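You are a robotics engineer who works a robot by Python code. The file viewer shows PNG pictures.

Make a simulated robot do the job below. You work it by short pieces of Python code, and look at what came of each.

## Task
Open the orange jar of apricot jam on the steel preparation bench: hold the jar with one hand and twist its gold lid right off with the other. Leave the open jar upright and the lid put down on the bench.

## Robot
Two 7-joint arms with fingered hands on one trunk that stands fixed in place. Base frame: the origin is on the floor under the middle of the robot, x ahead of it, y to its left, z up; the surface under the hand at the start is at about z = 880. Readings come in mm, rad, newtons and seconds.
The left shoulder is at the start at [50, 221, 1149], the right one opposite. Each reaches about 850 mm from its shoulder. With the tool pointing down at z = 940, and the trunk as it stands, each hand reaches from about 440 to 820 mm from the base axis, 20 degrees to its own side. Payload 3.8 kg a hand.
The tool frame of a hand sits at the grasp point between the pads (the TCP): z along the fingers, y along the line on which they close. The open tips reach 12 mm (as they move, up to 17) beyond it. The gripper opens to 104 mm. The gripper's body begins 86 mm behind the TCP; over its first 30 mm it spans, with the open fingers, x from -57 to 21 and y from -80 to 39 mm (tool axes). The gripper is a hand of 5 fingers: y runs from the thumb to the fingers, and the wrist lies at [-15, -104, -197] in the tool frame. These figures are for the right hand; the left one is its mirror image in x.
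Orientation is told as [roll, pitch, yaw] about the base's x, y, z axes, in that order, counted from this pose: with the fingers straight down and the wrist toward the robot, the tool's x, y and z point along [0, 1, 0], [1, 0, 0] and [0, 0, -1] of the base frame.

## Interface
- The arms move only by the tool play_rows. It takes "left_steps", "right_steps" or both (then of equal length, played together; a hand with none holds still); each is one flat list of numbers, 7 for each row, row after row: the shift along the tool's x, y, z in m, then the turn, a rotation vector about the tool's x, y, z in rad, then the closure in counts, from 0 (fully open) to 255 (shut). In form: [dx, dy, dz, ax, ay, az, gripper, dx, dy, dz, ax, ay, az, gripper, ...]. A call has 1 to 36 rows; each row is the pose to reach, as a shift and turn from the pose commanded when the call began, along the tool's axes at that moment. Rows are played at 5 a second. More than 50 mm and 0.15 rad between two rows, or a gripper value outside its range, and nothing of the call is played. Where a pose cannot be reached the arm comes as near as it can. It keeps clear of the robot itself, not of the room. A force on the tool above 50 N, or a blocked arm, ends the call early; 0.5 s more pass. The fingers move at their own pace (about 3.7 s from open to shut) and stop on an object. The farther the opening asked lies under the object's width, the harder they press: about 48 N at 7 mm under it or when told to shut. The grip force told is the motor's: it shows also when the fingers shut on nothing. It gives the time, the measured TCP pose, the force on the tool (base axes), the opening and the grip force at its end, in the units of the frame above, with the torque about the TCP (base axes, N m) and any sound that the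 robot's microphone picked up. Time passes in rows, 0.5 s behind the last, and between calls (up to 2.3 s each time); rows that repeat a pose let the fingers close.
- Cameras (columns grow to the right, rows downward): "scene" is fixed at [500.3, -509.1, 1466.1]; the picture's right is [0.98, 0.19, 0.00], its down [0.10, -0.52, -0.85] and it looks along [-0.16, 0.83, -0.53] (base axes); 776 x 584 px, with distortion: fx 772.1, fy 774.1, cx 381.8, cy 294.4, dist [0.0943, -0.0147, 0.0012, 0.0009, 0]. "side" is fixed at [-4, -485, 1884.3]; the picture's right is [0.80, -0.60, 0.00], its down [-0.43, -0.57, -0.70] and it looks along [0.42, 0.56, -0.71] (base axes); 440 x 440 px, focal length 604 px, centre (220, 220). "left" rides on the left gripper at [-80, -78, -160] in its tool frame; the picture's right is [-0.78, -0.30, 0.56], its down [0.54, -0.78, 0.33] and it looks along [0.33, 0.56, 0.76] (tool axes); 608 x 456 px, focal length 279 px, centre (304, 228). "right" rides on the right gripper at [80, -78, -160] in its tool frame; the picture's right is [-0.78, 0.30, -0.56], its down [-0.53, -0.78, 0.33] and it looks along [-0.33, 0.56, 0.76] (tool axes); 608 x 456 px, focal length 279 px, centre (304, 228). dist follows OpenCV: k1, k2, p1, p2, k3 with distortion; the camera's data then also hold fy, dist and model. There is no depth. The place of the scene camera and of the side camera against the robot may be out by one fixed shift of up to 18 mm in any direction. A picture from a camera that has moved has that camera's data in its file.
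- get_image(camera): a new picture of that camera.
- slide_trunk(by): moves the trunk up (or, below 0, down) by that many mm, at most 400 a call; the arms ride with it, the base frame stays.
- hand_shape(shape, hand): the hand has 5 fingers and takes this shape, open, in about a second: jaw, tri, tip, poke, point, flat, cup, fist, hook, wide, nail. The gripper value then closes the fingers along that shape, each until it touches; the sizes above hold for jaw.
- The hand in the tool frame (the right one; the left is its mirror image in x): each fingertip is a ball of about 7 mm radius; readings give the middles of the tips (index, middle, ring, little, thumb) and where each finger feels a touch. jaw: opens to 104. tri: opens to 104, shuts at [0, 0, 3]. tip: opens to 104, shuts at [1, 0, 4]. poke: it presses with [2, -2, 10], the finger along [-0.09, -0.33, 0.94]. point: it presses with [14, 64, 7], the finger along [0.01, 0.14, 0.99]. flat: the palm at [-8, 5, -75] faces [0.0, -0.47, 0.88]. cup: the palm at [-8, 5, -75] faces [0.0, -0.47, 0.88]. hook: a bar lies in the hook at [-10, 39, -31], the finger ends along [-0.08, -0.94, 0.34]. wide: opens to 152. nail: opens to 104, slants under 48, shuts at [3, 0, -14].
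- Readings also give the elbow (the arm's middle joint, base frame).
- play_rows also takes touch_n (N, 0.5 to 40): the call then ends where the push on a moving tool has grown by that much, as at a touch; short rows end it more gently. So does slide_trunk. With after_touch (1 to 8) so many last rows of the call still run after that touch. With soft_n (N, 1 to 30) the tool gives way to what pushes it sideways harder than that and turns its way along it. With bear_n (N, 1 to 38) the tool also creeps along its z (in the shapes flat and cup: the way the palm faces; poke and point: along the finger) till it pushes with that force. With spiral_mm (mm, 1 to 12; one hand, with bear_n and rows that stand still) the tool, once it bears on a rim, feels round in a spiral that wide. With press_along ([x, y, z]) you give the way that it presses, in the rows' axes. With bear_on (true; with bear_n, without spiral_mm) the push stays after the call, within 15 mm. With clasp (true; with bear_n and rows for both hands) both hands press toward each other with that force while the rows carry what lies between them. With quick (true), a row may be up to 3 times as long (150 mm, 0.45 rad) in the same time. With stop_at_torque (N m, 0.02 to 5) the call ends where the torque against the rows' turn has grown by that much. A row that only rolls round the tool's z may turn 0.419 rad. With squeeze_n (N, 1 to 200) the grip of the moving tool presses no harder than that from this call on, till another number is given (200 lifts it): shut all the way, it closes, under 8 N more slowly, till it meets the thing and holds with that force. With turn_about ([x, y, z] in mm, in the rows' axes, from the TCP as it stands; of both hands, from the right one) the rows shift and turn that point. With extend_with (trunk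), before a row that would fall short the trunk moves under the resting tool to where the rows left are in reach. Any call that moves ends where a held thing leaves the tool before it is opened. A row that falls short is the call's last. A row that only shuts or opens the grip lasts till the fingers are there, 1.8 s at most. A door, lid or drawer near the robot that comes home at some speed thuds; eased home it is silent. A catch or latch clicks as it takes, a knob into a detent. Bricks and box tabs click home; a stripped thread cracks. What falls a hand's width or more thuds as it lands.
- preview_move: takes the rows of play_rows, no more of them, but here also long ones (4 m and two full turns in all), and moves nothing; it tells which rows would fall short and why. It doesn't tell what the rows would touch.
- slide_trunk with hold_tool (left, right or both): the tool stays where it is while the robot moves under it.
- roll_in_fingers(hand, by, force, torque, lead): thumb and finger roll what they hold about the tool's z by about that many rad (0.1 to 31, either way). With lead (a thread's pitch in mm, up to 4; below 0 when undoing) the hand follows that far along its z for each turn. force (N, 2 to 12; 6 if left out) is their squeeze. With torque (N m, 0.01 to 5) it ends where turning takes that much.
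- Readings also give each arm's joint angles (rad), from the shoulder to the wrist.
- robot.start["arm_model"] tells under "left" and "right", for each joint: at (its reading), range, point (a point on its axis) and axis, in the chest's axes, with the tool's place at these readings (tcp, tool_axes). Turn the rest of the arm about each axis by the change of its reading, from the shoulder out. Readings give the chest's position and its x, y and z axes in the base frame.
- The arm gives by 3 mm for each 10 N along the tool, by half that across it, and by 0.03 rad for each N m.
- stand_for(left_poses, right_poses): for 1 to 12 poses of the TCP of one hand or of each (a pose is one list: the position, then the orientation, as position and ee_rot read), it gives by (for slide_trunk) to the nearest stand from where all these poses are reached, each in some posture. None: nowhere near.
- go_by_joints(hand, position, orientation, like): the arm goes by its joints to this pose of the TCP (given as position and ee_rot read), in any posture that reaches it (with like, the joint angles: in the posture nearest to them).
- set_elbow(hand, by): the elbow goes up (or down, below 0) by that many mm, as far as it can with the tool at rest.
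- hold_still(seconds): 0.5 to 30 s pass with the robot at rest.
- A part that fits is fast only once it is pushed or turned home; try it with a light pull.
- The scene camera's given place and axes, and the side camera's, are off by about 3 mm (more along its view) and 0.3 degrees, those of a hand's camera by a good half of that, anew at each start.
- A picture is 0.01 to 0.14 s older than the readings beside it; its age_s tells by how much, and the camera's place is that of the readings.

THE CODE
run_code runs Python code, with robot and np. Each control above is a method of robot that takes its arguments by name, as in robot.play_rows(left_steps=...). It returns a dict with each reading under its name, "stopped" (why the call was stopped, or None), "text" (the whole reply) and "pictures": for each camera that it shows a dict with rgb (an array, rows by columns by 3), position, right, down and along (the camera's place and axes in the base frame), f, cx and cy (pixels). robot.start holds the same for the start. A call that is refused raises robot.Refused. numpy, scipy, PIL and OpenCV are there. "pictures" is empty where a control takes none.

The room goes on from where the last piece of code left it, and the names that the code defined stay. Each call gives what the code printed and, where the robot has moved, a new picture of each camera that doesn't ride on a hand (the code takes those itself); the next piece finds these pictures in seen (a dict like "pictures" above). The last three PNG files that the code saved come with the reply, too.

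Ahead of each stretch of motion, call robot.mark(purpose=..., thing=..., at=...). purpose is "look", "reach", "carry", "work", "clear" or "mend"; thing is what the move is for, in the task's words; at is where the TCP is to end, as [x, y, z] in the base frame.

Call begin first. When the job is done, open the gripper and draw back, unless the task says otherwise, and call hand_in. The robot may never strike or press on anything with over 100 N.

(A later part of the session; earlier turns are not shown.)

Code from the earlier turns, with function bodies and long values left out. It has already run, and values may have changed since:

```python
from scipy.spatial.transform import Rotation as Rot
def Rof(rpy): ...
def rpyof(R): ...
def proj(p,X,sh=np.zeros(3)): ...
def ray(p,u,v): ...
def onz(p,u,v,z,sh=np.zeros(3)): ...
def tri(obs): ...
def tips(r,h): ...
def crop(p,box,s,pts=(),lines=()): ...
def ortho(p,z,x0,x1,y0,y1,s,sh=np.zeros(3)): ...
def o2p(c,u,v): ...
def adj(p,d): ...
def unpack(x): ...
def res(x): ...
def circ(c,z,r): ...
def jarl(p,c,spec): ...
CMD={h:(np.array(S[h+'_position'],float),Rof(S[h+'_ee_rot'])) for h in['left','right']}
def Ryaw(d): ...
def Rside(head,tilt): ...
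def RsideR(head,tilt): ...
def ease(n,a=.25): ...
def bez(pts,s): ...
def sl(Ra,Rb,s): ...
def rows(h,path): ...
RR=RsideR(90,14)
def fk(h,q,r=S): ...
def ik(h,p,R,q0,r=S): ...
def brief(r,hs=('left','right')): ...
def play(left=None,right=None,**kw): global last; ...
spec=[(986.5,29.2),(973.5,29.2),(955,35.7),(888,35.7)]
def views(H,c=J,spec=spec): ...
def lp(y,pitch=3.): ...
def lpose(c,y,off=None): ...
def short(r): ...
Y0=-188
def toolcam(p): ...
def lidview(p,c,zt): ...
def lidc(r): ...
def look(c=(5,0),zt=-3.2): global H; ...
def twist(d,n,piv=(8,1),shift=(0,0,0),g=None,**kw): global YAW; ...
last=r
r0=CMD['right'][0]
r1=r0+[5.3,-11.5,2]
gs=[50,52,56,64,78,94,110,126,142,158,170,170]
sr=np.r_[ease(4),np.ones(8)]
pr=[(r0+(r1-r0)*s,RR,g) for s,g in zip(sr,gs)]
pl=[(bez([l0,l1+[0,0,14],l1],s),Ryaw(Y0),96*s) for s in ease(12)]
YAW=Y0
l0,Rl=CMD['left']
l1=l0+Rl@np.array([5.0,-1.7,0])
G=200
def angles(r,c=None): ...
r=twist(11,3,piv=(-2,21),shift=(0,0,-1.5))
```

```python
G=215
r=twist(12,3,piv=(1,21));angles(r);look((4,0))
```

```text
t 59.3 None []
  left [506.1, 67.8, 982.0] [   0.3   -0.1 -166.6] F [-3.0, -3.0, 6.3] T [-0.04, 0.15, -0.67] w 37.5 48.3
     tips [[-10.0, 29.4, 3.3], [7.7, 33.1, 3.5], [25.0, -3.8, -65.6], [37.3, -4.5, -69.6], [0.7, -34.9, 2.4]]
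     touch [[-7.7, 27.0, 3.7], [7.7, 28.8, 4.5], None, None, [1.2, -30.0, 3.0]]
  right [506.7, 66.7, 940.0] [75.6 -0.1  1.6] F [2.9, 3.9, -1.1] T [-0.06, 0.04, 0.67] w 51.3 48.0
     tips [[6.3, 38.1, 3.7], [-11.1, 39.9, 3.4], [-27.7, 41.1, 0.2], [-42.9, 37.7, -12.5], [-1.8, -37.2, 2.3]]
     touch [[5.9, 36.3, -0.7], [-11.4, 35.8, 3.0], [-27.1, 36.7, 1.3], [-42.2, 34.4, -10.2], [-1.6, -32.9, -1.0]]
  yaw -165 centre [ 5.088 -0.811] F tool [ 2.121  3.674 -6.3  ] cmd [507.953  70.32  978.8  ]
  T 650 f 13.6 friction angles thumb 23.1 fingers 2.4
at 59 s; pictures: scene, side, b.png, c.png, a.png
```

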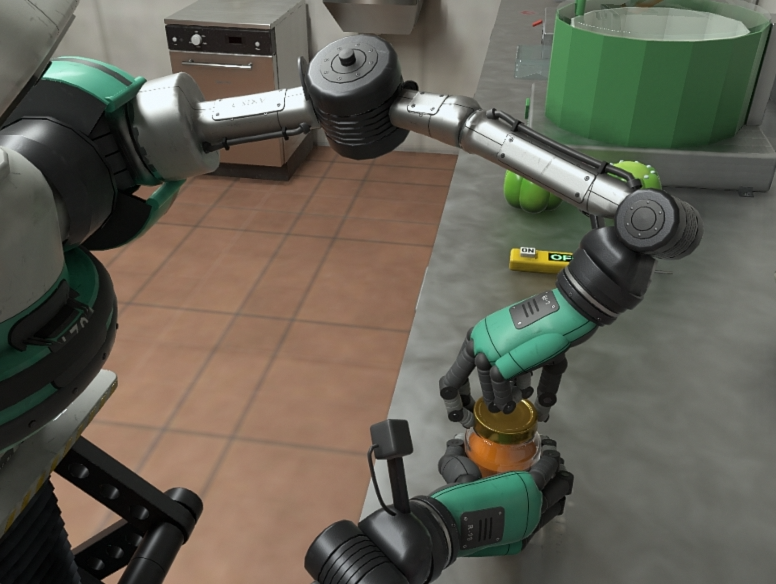

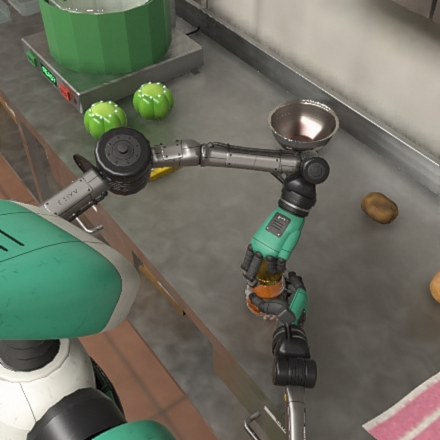

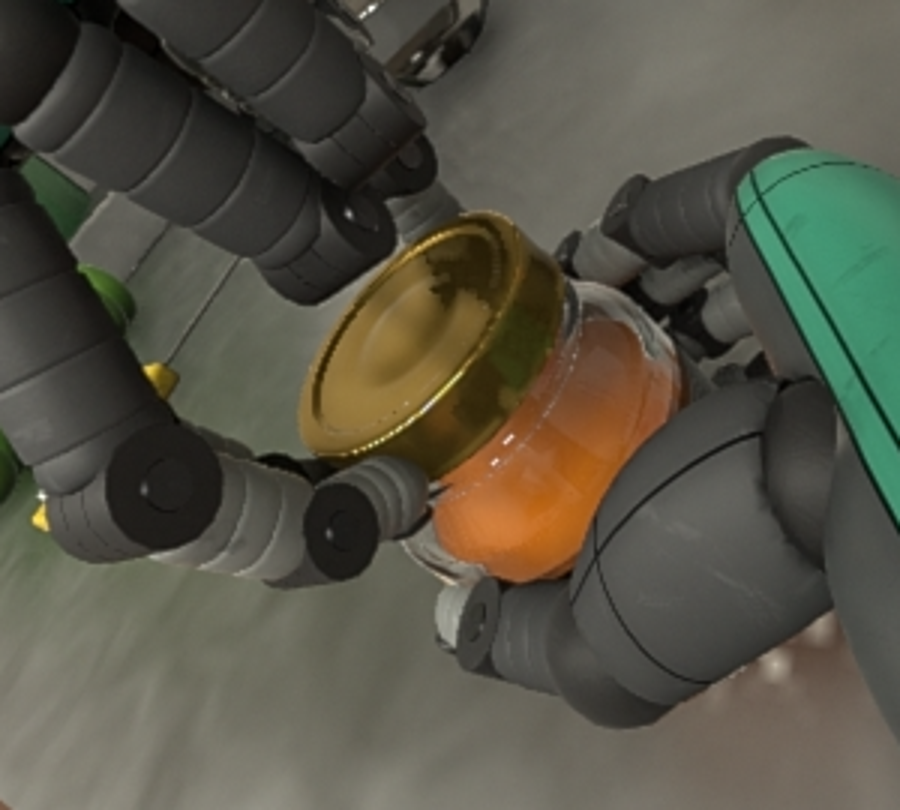

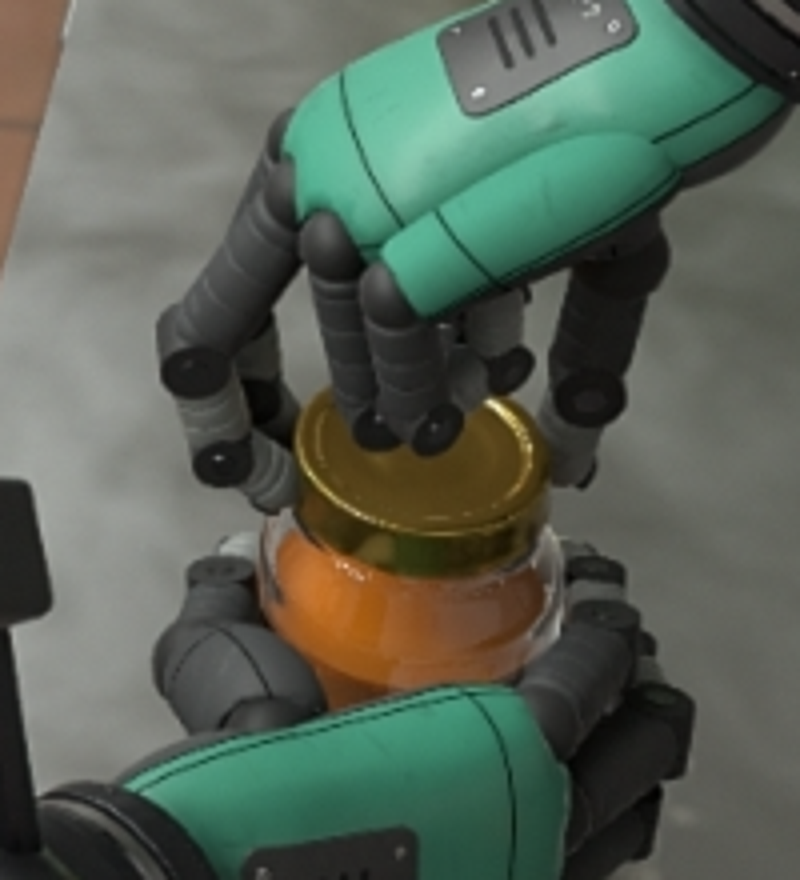

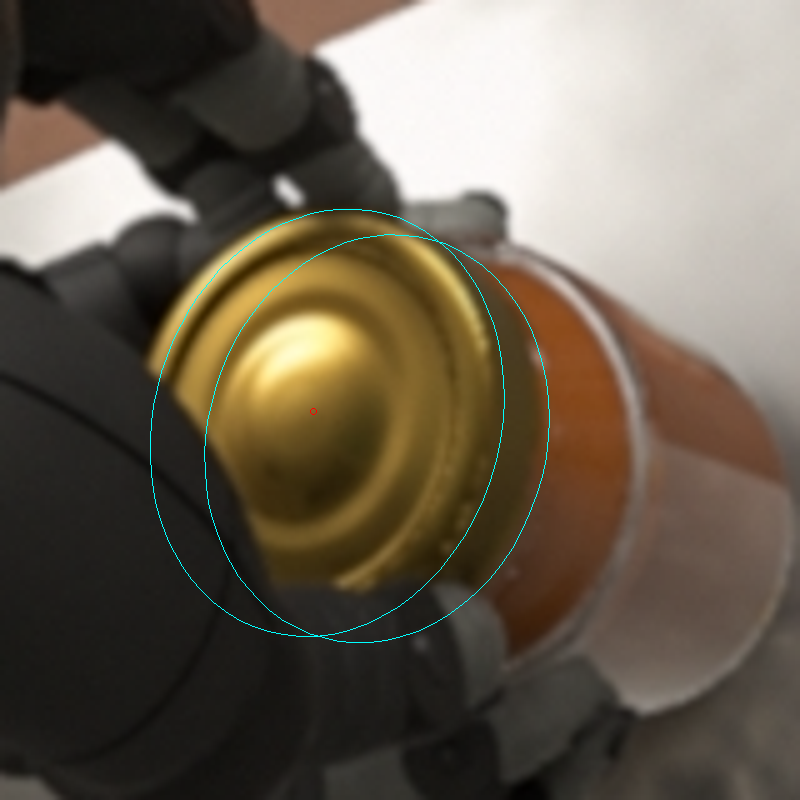

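```python
Rl=Ryaw(YAW)
r=twist(0,3,shift=Rl@np.array([8,1,2.]));angles(r);look((4,0))
```

```text
t 60.2 None []
  left [507.1, 62.4, 981.7] [  -0.2   -0.2 -166.7] F [-6.2, 4.5, 10.4] T [-0.04, 0.18, -0.79] w 37.7 47.9
     tips [[-10.0, 29.4, 3.3], [7.7, 33.1, 3.5], [25.0, -3.8, -65.6], [37.3, -4.5, -69.6], [-1.2, -33.9, 3.6]]
     touch [[-8.8, 25.9, 4.6], [7.1, 29.0, 3.7], None, None, [-1.4, -29.8, 3.1]]
  right [508.0, 64.3, 939.7] [75.6  0.2  1.3] F [5.8, -2.3, -0.1] T [-0.07, 0.11, 0.75] w 50.7 47.9
     tips [[6.5, 37.3, 3.6], [-11.1, 39.9, 3.4], [-26.9, 41.0, 0.2], [-42.9, 37.7, -12.5], [-2.2, -36.1, 2.6]]
     touch [[7.4, 35.6, -1.2], [-11.4, 37.2, 3.1], [-27.3, 37.4, 0.5], [-41.8, 34.1, -10.5], [-1.4, -32.1, 0.3]]
  yaw -165 centre [ 5.81  -0.755] F tool [ -5.951   4.824 -10.4  ] cmd [509.058  62.334 976.8  ]
  T 766 f 10.4 friction angles thumb 24.1 fingers 6.5
at 60 s; pictures: scene, side, b.png, c.png, a.png
```

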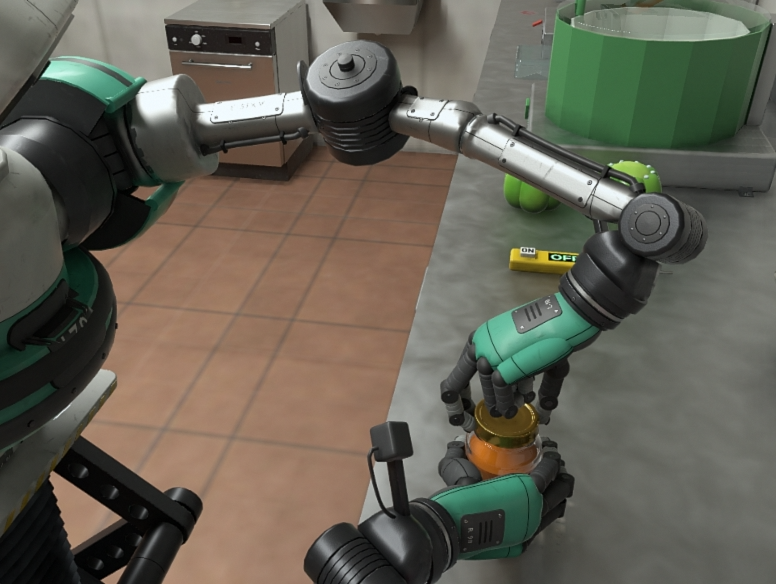

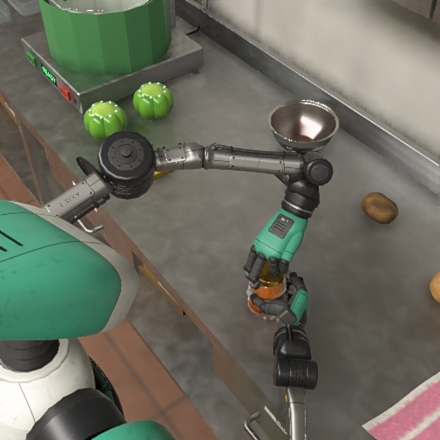

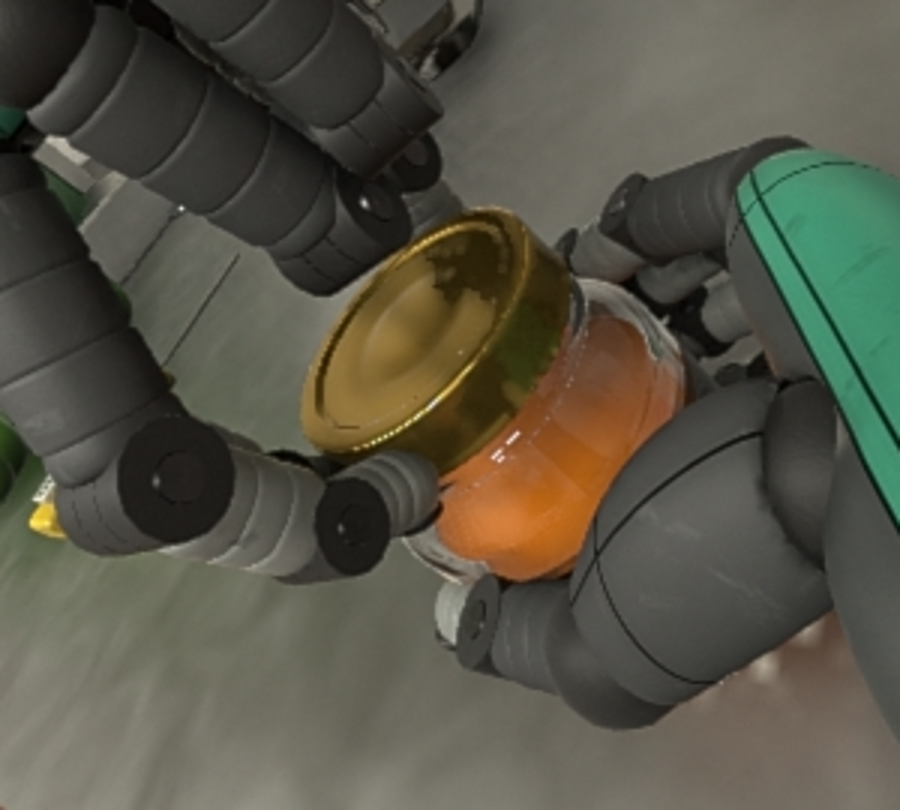

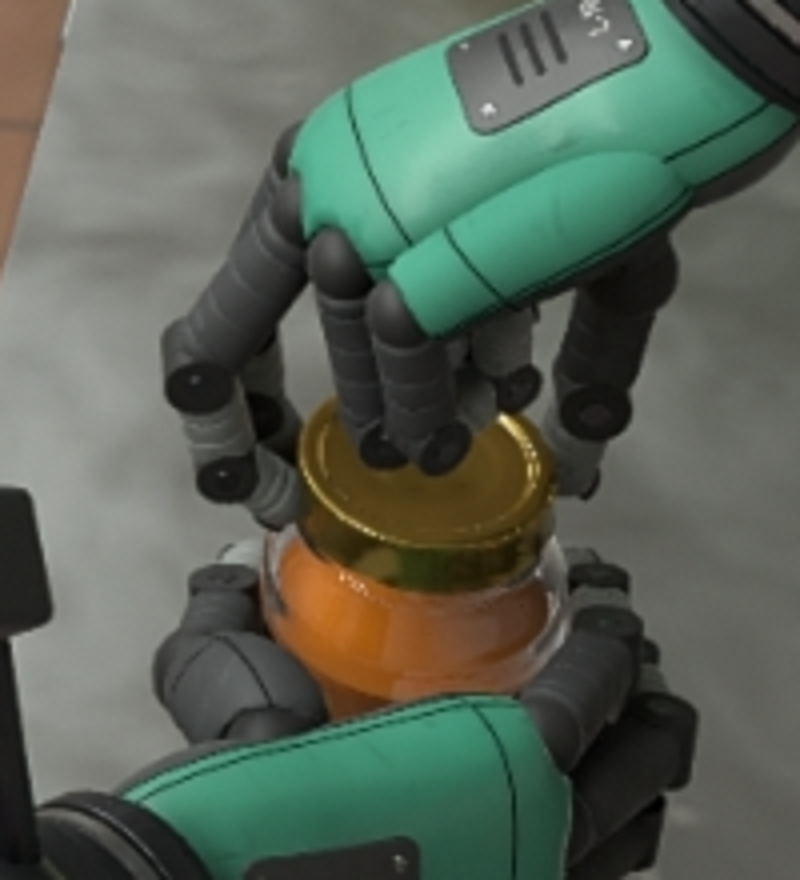

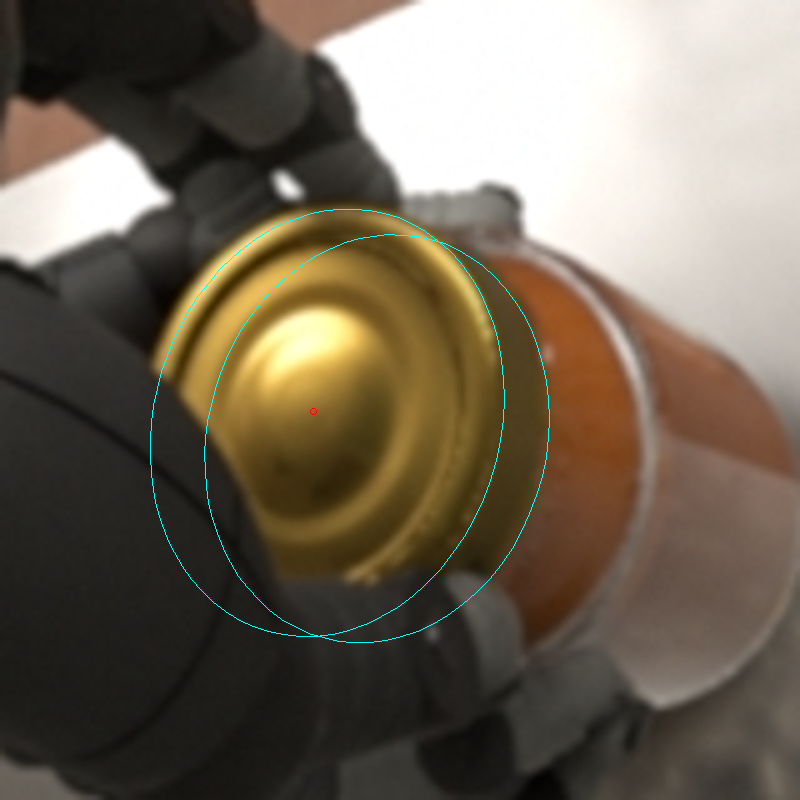

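```python
Rl=Ryaw(YAW)
r=twist(2,3,piv=(4,0),shift=Rl@np.array([7,2,1.]));angles(r);look((4,0))
```

```text
t 61.3 None []
  left [506.7, 56.4, 981.7] [   0.2   -0.1 -164.8] F [-4.5, 7.4, 15.8] T [0.04, 0.12, -0.82] w 38.0 48.1
     tips [[-10.0, 29.4, 3.3], [7.0, 33.5, 3.2], [25.0, -3.8, -65.6], [37.3, -4.5, -69.6], [-2.3, -34.9, 2.8]]
     touch [[-9.1, 26.0, 4.1], [6.8, 28.4, 3.1], None, None, [-2.4, -31.1, 3.2]]
  right [506.3, 63.1, 940.2] [75.6 -0.3  1.5] F [4.3, -5.7, -0.4] T [-0.02, -0.12, 0.86] w 49.1 48.2
     tips [[5.4, 37.7, 4.0], [-11.1, 39.9, 3.4], [-27.9, 39.6, 0.1], [-42.9, 37.7, -12.5], [-2.2, -36.1, 2.6]]
     touch [[5.3, 36.6, -2.1], [-12.1, 36.3, 1.9], [-26.8, 36.6, -0.5], [-42.9, 33.8, -9.5], [-2.0, -32.7, 1.6]]
  yaw -163 centre [ 4.135 -1.322] F tool [ -8.392   2.14  -15.8  ] cmd [508.803  55.017 975.8  ]
  T 822 f 9.4 friction angles thumb 21.9 fingers 10.6
at 61 s; pictures: scene, side, b.png, c.png, a.png
```

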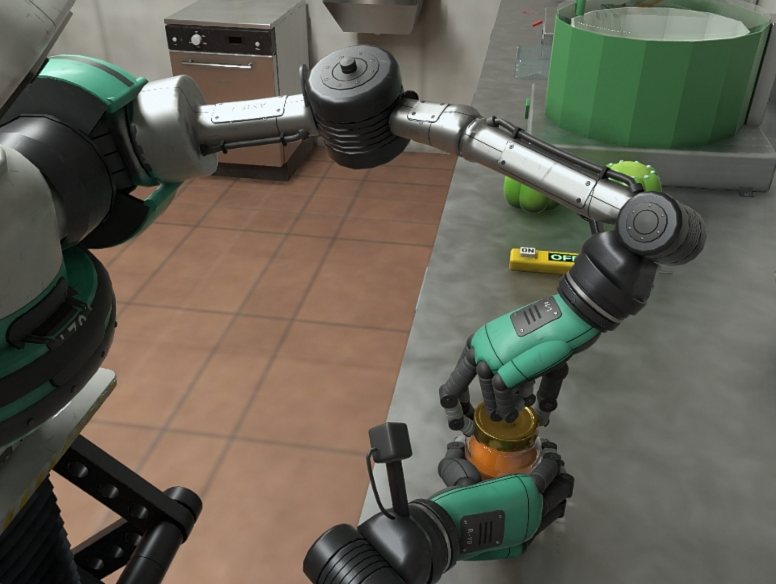

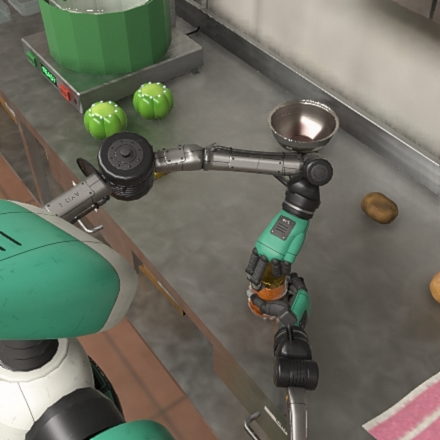

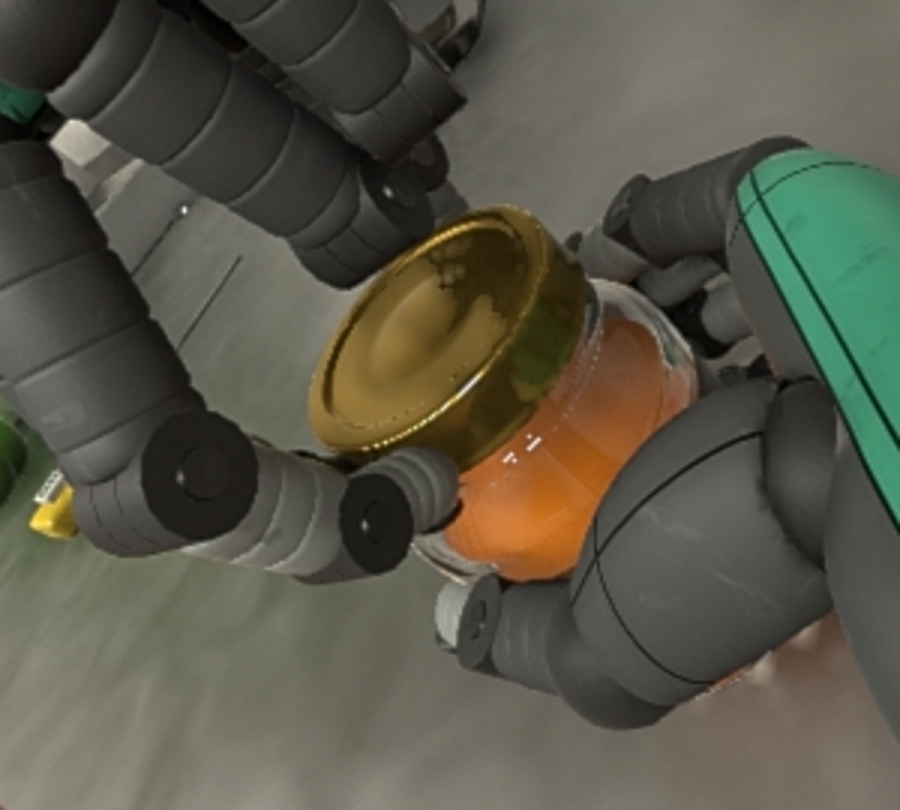

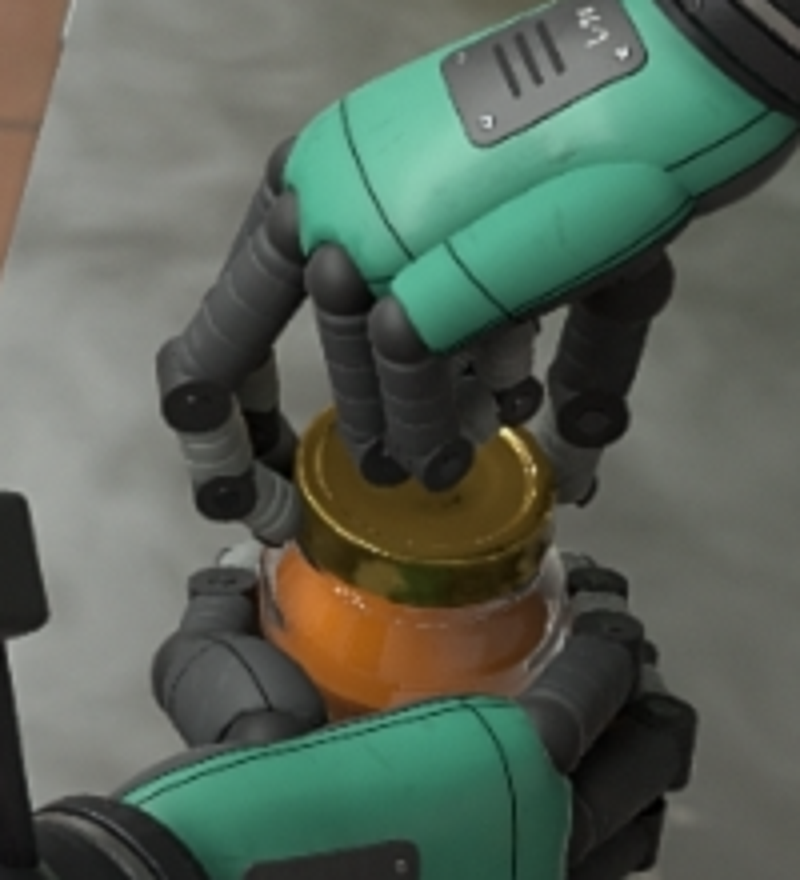

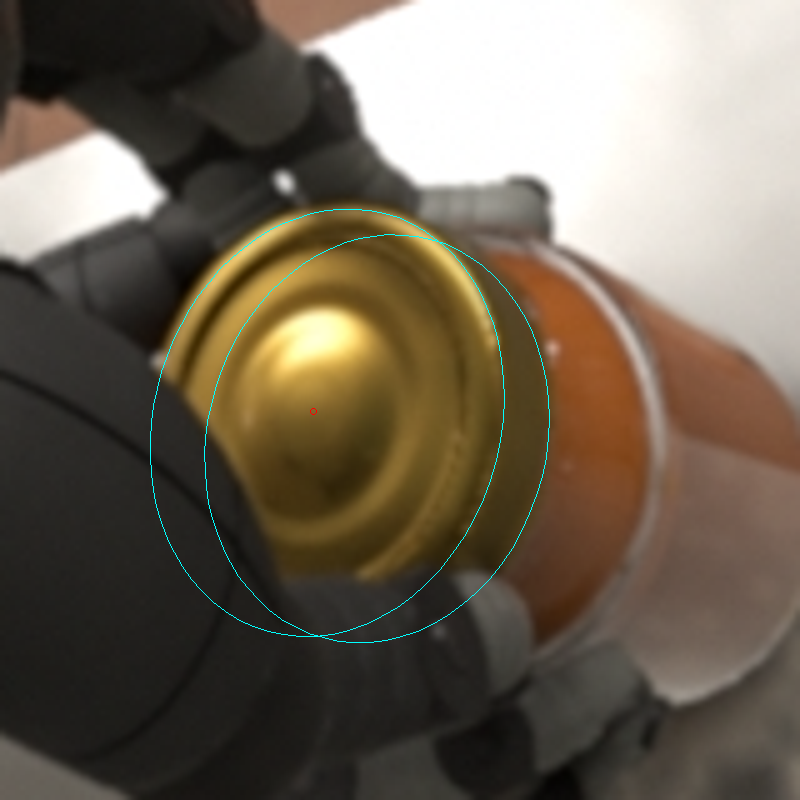

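```python
r=twist(8,3,piv=(-3,0));angles(r);look((4,0))
```

```text
t 62.2 None []
  left [506.5, 57.7, 982.4] [  -0.1   -0.1 -156.4] F [-5.4, 11.7, 14.9] T [-0.06, 0.27, -0.51] w 37.9 47.9
     tips [[-10.0, 27.2, 3.3], [6.0, 33.3, 3.1], [25.0, -3.8, -65.6], [37.3, -4.5, -69.6], [8.9, -34.0, 2.2]]
     touch [[-7.9, 25.2, 3.3], [7.3, 30.7, 3.0], None, None, [8.2, -29.8, 2.3]]
  right [507.5, 61.4, 941.0] [75.7 -0.5  1. ] F [4.2, -10.1, -0.3] T [0.04, -0.16, 0.58] w 49.1 47.9
     tips [[5.4, 37.7, 4.0], [-10.8, 39.5, 3.8], [-27.6, 40.0, 0.3], [-41.7, 36.8, -11.8], [-0.1, -36.1, 2.4]]
     touch [[5.7, 35.0, -1.8], [-11.1, 36.8, 1.8], [-26.9, 36.0, -0.1], [-41.5, 33.6, -10.1], [0.0, -31.8, 1.6]]
  yaw -155 centre [9.977 0.146] F tool [-12.886  -0.051 -14.9  ] cmd [509.194  55.167 975.8  ]
  T 509 f 11.1 friction angles thumb 14.9 fingers 4.9
at 62 s; pictures: scene, side, b.png, c.png, a.png
```

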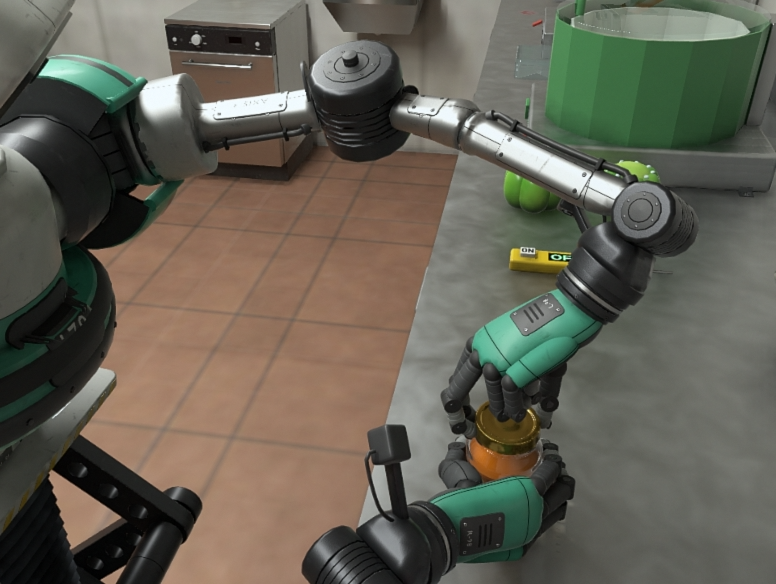

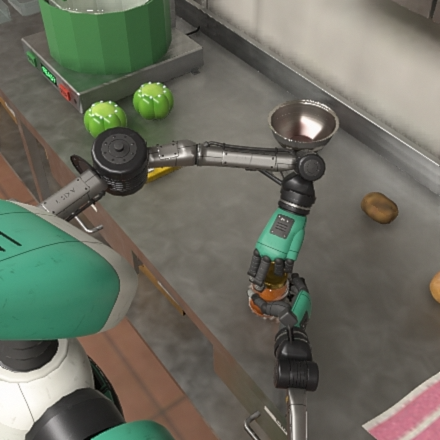

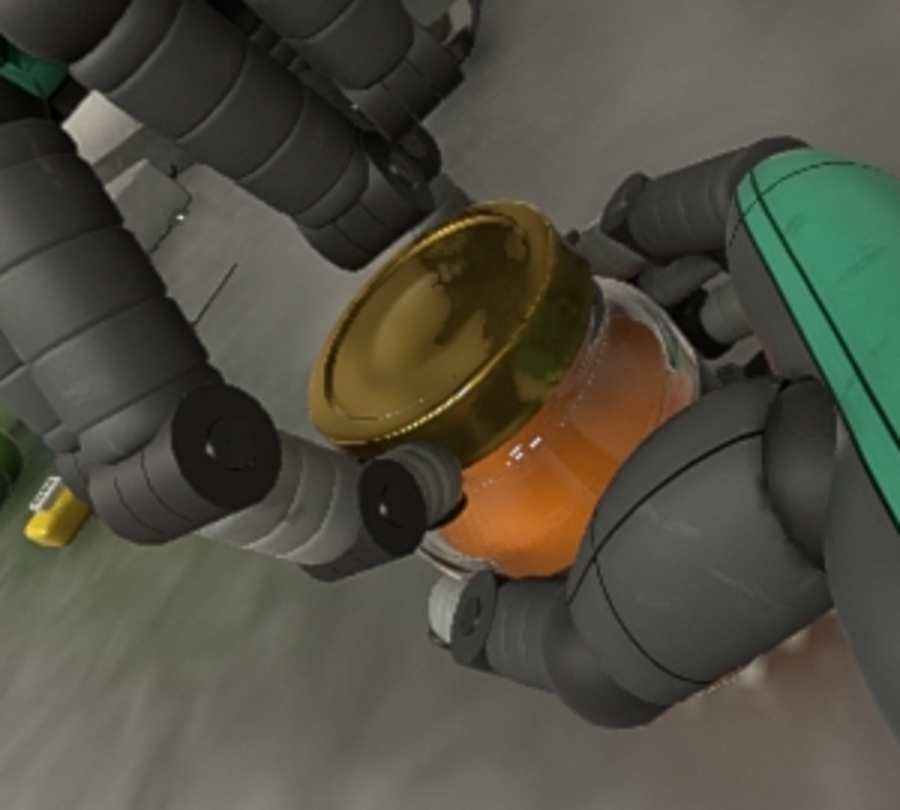

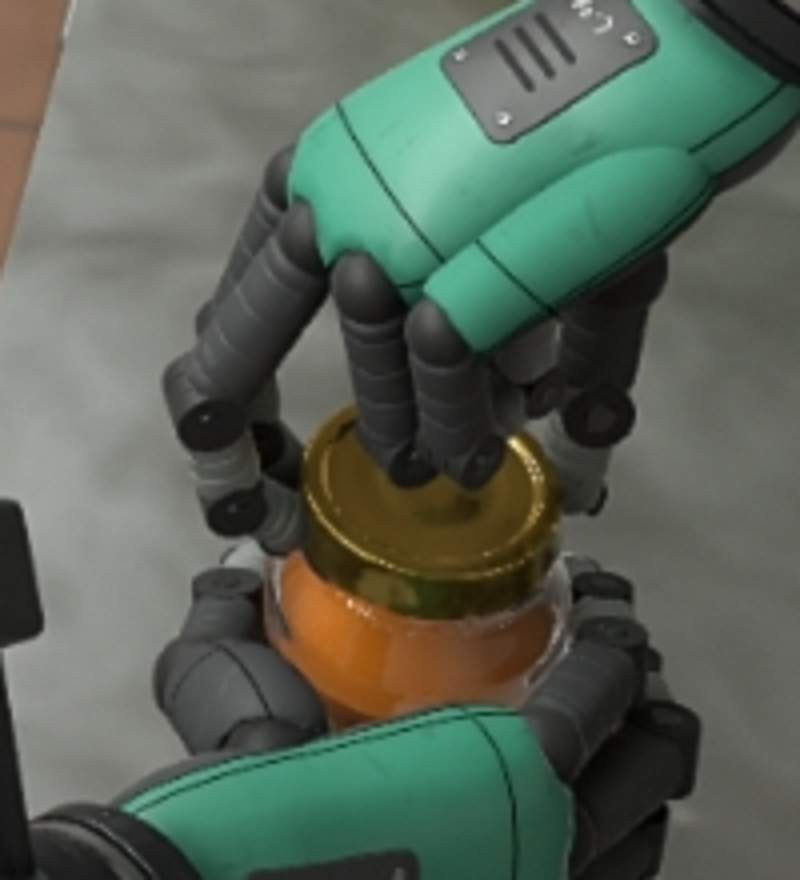

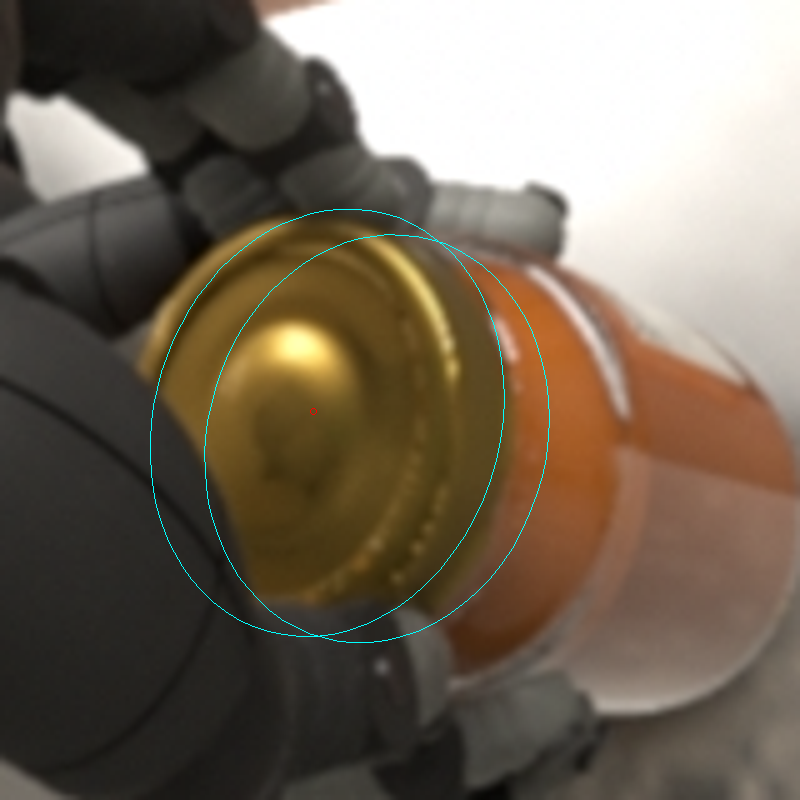

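```python
def Rtilt(yaw,al): return Ryaw(yaw)@Rot.from_rotvec([0,np.radians(al),0]).as_matrix()
print(Rtilt(-180,60))
Cc=np.array([508,64,980.3])
for al in(55,62):
  for y0 in(-185,-170,-155,-140):
    path=[(np.array([507,62,1010]),Ryaw(-155),0)]+[(Cc+[0,0,30*(1-s)],Rtilt(-155+(y0+155)*s,al*s),0) for s in(.25,.5,.75,1)]
    ys=list(range(y0+10,40,10))
    path+=[(Cc,Rtilt(y,al),0) for y in ys]
    print(al,y0,robot.preview_move(left_steps=rows('left',path))['text'].split('\n')[0],len(path))
q=np.array(last['left_joint angles'])
for p,R,g in path:
    q,e=ik('left',p,R,q);print(q.round(2),round(e,1),fk('left',q)[2][[3,5]].round().tolist(),(p+R@[-80,-78,-160]).round())
```

```text
[[ 0.    -1.     0.   ]
 [-0.5   -0.    -0.866]
 [ 0.866  0.    -0.5  ]]
55 -185 every row is in reach 27
55 -170 every row is in reach 25
55 -155 every row is in reach 24
55 -140 every row is in reach 22
62 -185 every row is in reach 27
62 -170 every row is in reach 25
62 -155 every row is in reach 24
62 -140 every row is in reach 22
[ 1.98  0.27 -1.9   0.98  2.51 -1.8  -2.  ] 0.0 [[332.0, 271.0, 1218.0], [608.0, 93.0, 1207.0]] [ 544.  167. 1170.]
[ 1.97  0.51 -1.84  1.25  2.52 -1.54 -2.06] 0.0 [[313.0, 338.0, 1210.0], [581.0, 148.0, 1197.0]] [ 519.  207. 1136.]
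[ 1.91  0.72 -1.79  1.48  2.53 -1.29 -2.18] 0.0 [[285.0, 392.0, 1190.0], [549.0, 195.0, 1172.0]] [ 493.  233. 1091.]
[ 1.8   0.9  -1.73  1.66  2.56 -1.05 -2.36] 0.0 [[254.0, 433.0, 1163.0], [514.0, 233.0, 1134.0]] [ 470.  248. 1040.]
[ 1.62  1.04 -1.64  1.78  2.67 -0.84 -2.66] 0.0 [[222.0, 458.0, 1132.0], [481.0, 259.0, 1086.0]] [453. 251. 985.]
[ 1.66  1.11 -1.69  1.93  2.59 -0.6  -2.52] 0.0 [[206.0, 470.0, 1138.0], [447.0, 251.0, 1086.0]] [421. 239. 985.]
[ 1.77  1.15 -1.83  2.06  2.46 -0.36 -2.31] 0.0 [[197.0, 475.0, 1151.0], [416.0, 238.0, 1086.0]] [392. 221. 985.]
[ 2.16  1.07 -2.27  2.17  2.5  -0.03 -2.19] 0.1 [[203.0, 466.0, 1202.0], [387.0, 219.0, 1086.0]] [367. 198. 985.]
[ 2.37  0.92 -2.5   2.26  2.74  0.27 -2.23] 0.0 [[216.0, 442.0, 1249.0], [362.0, 196.0, 1086.0]] [345. 172. 985.]
[ 2.43  0.78 -2.57  2.32  2.86  0.54 -2.18] 4.7 [[232.0, 415.0, 1275.0], [342.0, 172.0, 1081.0]] [329. 142. 985.]
[ 2.38  0.72 -2.57  2.35  2.86  0.78 -2.11] 22.8 [[247.0, 401.0, 1272.0], [326.0, 159.0, 1063.0]] [318. 110. 985.]
[ 2.32  0.67 -2.57  2.37  2.86  0.98 -2.06] 42.8 [[261.0, 389.0, 1267.0], [312.0, 149.0, 1046.0]] [313.  76. 985.]
[ 1.05  0.72 -1.36  2.31  2.86  1.38 -3.  ] 37.6 [[243.0, 392.0, 1008.0], [291.0, 68.0, 1039.0]] [314.  42. 985.]
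[ 1.05  0.57 -1.34  2.24  2.86  1.6  -3.  ] 31.2 [[261.0, 355.0, 995.0], [297.0, 32.0, 1049.0]] [321.   9. 985.]
[ 1.06  0.44 -1.31  2.13  2.86  1.79 -3.  ] 23.5 [[276.0, 318.0, 989.0], [309.0, -1.0, 1060.0]] [333. -23. 985.]
[ 1.08  0.31 -1.27  2.01  2.86  1.94 -3.  ] 14.2 [[287.0, 284.0, 988.0], [328.0, -32.0, 1072.0]] [351. -52. 985.]
[ 1.08  0.24 -1.22  1.9   2.86  2.01 -3.  ] 13.2 [[292.0, 263.0, 988.0], [352.0, -48.0, 1080.0]] [374. -77. 985.]
[ 0.99  0.13 -1.13  1.77  2.67  2.01 -3.  ] 32.0 [[279.0, 232.0, 965.0], [374.0, -66.0, 1069.0]] [400. -99. 985.]
[ 0.88 -0.08 -0.97  1.55  2.37  2.01 -3.  ] 42.7 [[258.0, 174.0, 947.0], [405.0, -99.0, 1059.0]] [ 430. -115.  985.]
[ 0.84 -0.36 -0.72  1.24  2.02  2.01 -3.  ] 39.4 [[240.0, 101.0, 961.0], [450.0, -132.0, 1063.0]] [ 462. -126.  985.]
[ 0.83 -0.4  -0.62  1.2   1.92  2.01 -3.  ] 34.1 [[237.0, 91.0, 964.0], [464.0, -125.0, 1064.0]] [ 496. -131.  985.]
[ 0.82 -0.4  -0.57  1.21  1.86  2.01 -3.  ] 48.4 [[235.0, 92.0, 961.0], [473.0, -111.0, 1063.0]] [ 530. -130.  985.]
at 62 s; pictures: scene, side
```

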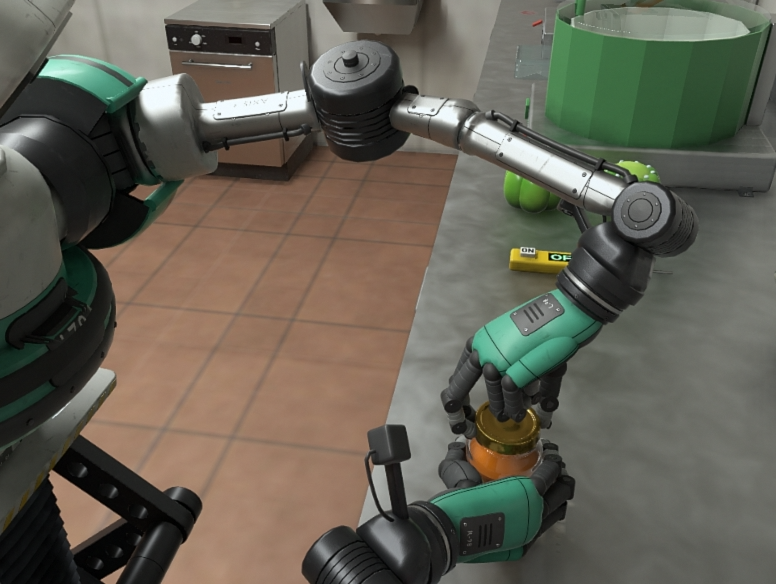

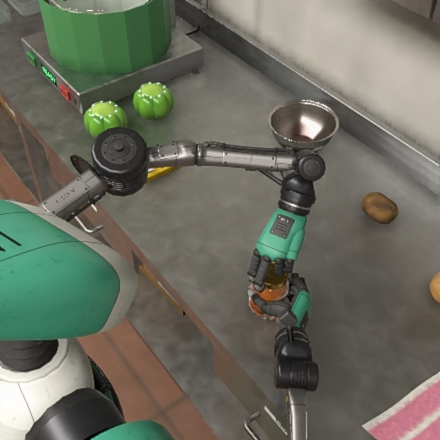

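```python
AL=58;YS=-165
RT=Rtilt(YS,AL);TIP=np.array([0,0,3.3])
Cc=np.array([508,63,980.3])
preL=Cc-RT@TIP-RT[:,2]*42
l0,Rl0=CMD['left'];back=l0+Rl0@np.array([-9,0,-6.])
pl=[(l0+(back-l0)*s,Rl0,g) for s,g in zip(ease(6),(145,127,109,91,73,55))]
pl+=[(bez([back,back+[0,4,34],preL],s),sl(Rl0,RT,s),max(0,55-18*(i+1))) for i,s in enumerate(ease(10,.22))]
r0=CMD['right'][0];r1=r0+[0,-3,0]
gs=[170]*7+[120,112,104,96,86,74,62,56,56]
pr=[(r0+(r1-r0)*s,RR,g) for s,g in zip(np.r_[np.zeros(12),ease(4)],gs)]
pv=robot.preview_move(left_steps=rows('left',pl),right_steps=rows('right',pr))['text'];print(pv)
if 'every row is in reach' in pv:
    robot.mark(purpose='mend',thing='gold lid',at=[round(float(v)) for v in preL])
    r=play(pl,pr);print(r['stopped'],preL)
    r=robot.hand_shape(shape='tip',hand='left');last=r;brief(r)
    H={c:robot.get_image(camera=c)['pictures'][c] for c in('left','right','scene')};views(H,c=Cc[:2])
    crop(H['left'],(150,120,550,440),3,lines=jarl(H['left'],Cc,spec)).save('a.png')
```

```text
every row is in reach
left fingertips at the last pose, as now bent (base frame): [[471.0, 95.0, 993.0], [467.0, 85.0, 1007.0], [491.0, 142.0, 1060.0], [493.0, 139.0, 1072.0], [533.0, 102.0, 1010.0]]
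right fingertips at the last pose, as now bent (base frame): [[544.0, 68.0, 944.0], [546.0, 64.0, 928.0], [548.0, 56.0, 913.0], [545.0, 41.0, 902.0], [471.0, 65.0, 939.0]]
None [ 498.057  100.108 1004.305]
t 69.2 stopped: None
  left_position: [498.6, 98.7, 1002.1]
  left_ee_rot: [1.011, 0.002, -2.88]
  left_contact_force: [0.6, -0.3, 0.7]
  left_wrist_torque: [-0.03, 0.0, -0.03]
  left_gripper_width: 96.6
  left_grasp_force: 0.1
  left_shape: tip
  left_fingertips: [[-1.0, 57.3, 2.9], [9.4, -3.2, -44.6], [25.5, -7.0, -55.6], [35.7, -8.6, -61.7], [-0.2, -58.5, 2.4]]
  left_joint angles: [1.436, 0.836, -1.258, 1.396, 2.501, -1.548, -2.69]
  left_elbow: [259.8, 423.7, 1099.2]
  right_position: [507.0, 63.3, 940.3]
  right_ee_rot: [1.322, -0.002, 0.009]
  right_contact_force: [0.2, 0.5, 0.2]
  right_wrist_torque: [-0.01, -0.02, 0.01]
  right_gripper_width: 79.4
  right_grasp_force: 0.1
  right_shape: jaw
  right_fingertips: [[6.1, 48.3, 3.9], [-10.8, 47.7, 3.6], [-28.4, 47.4, -0.5], [-42.7, 48.9, -15.0], [0.0, -48.7, 3.7]]
  right_joint angles: [0.595, 0.607, -0.812, 1.92, -2.281, 0.387, -1.827]
  right_elbow: [177.9, -369.3, 935.5]
  chest position: [9.8, -0.0, 1157.0]
at 70 s; pictures: scene, side, b.png, c.png, a.png
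```

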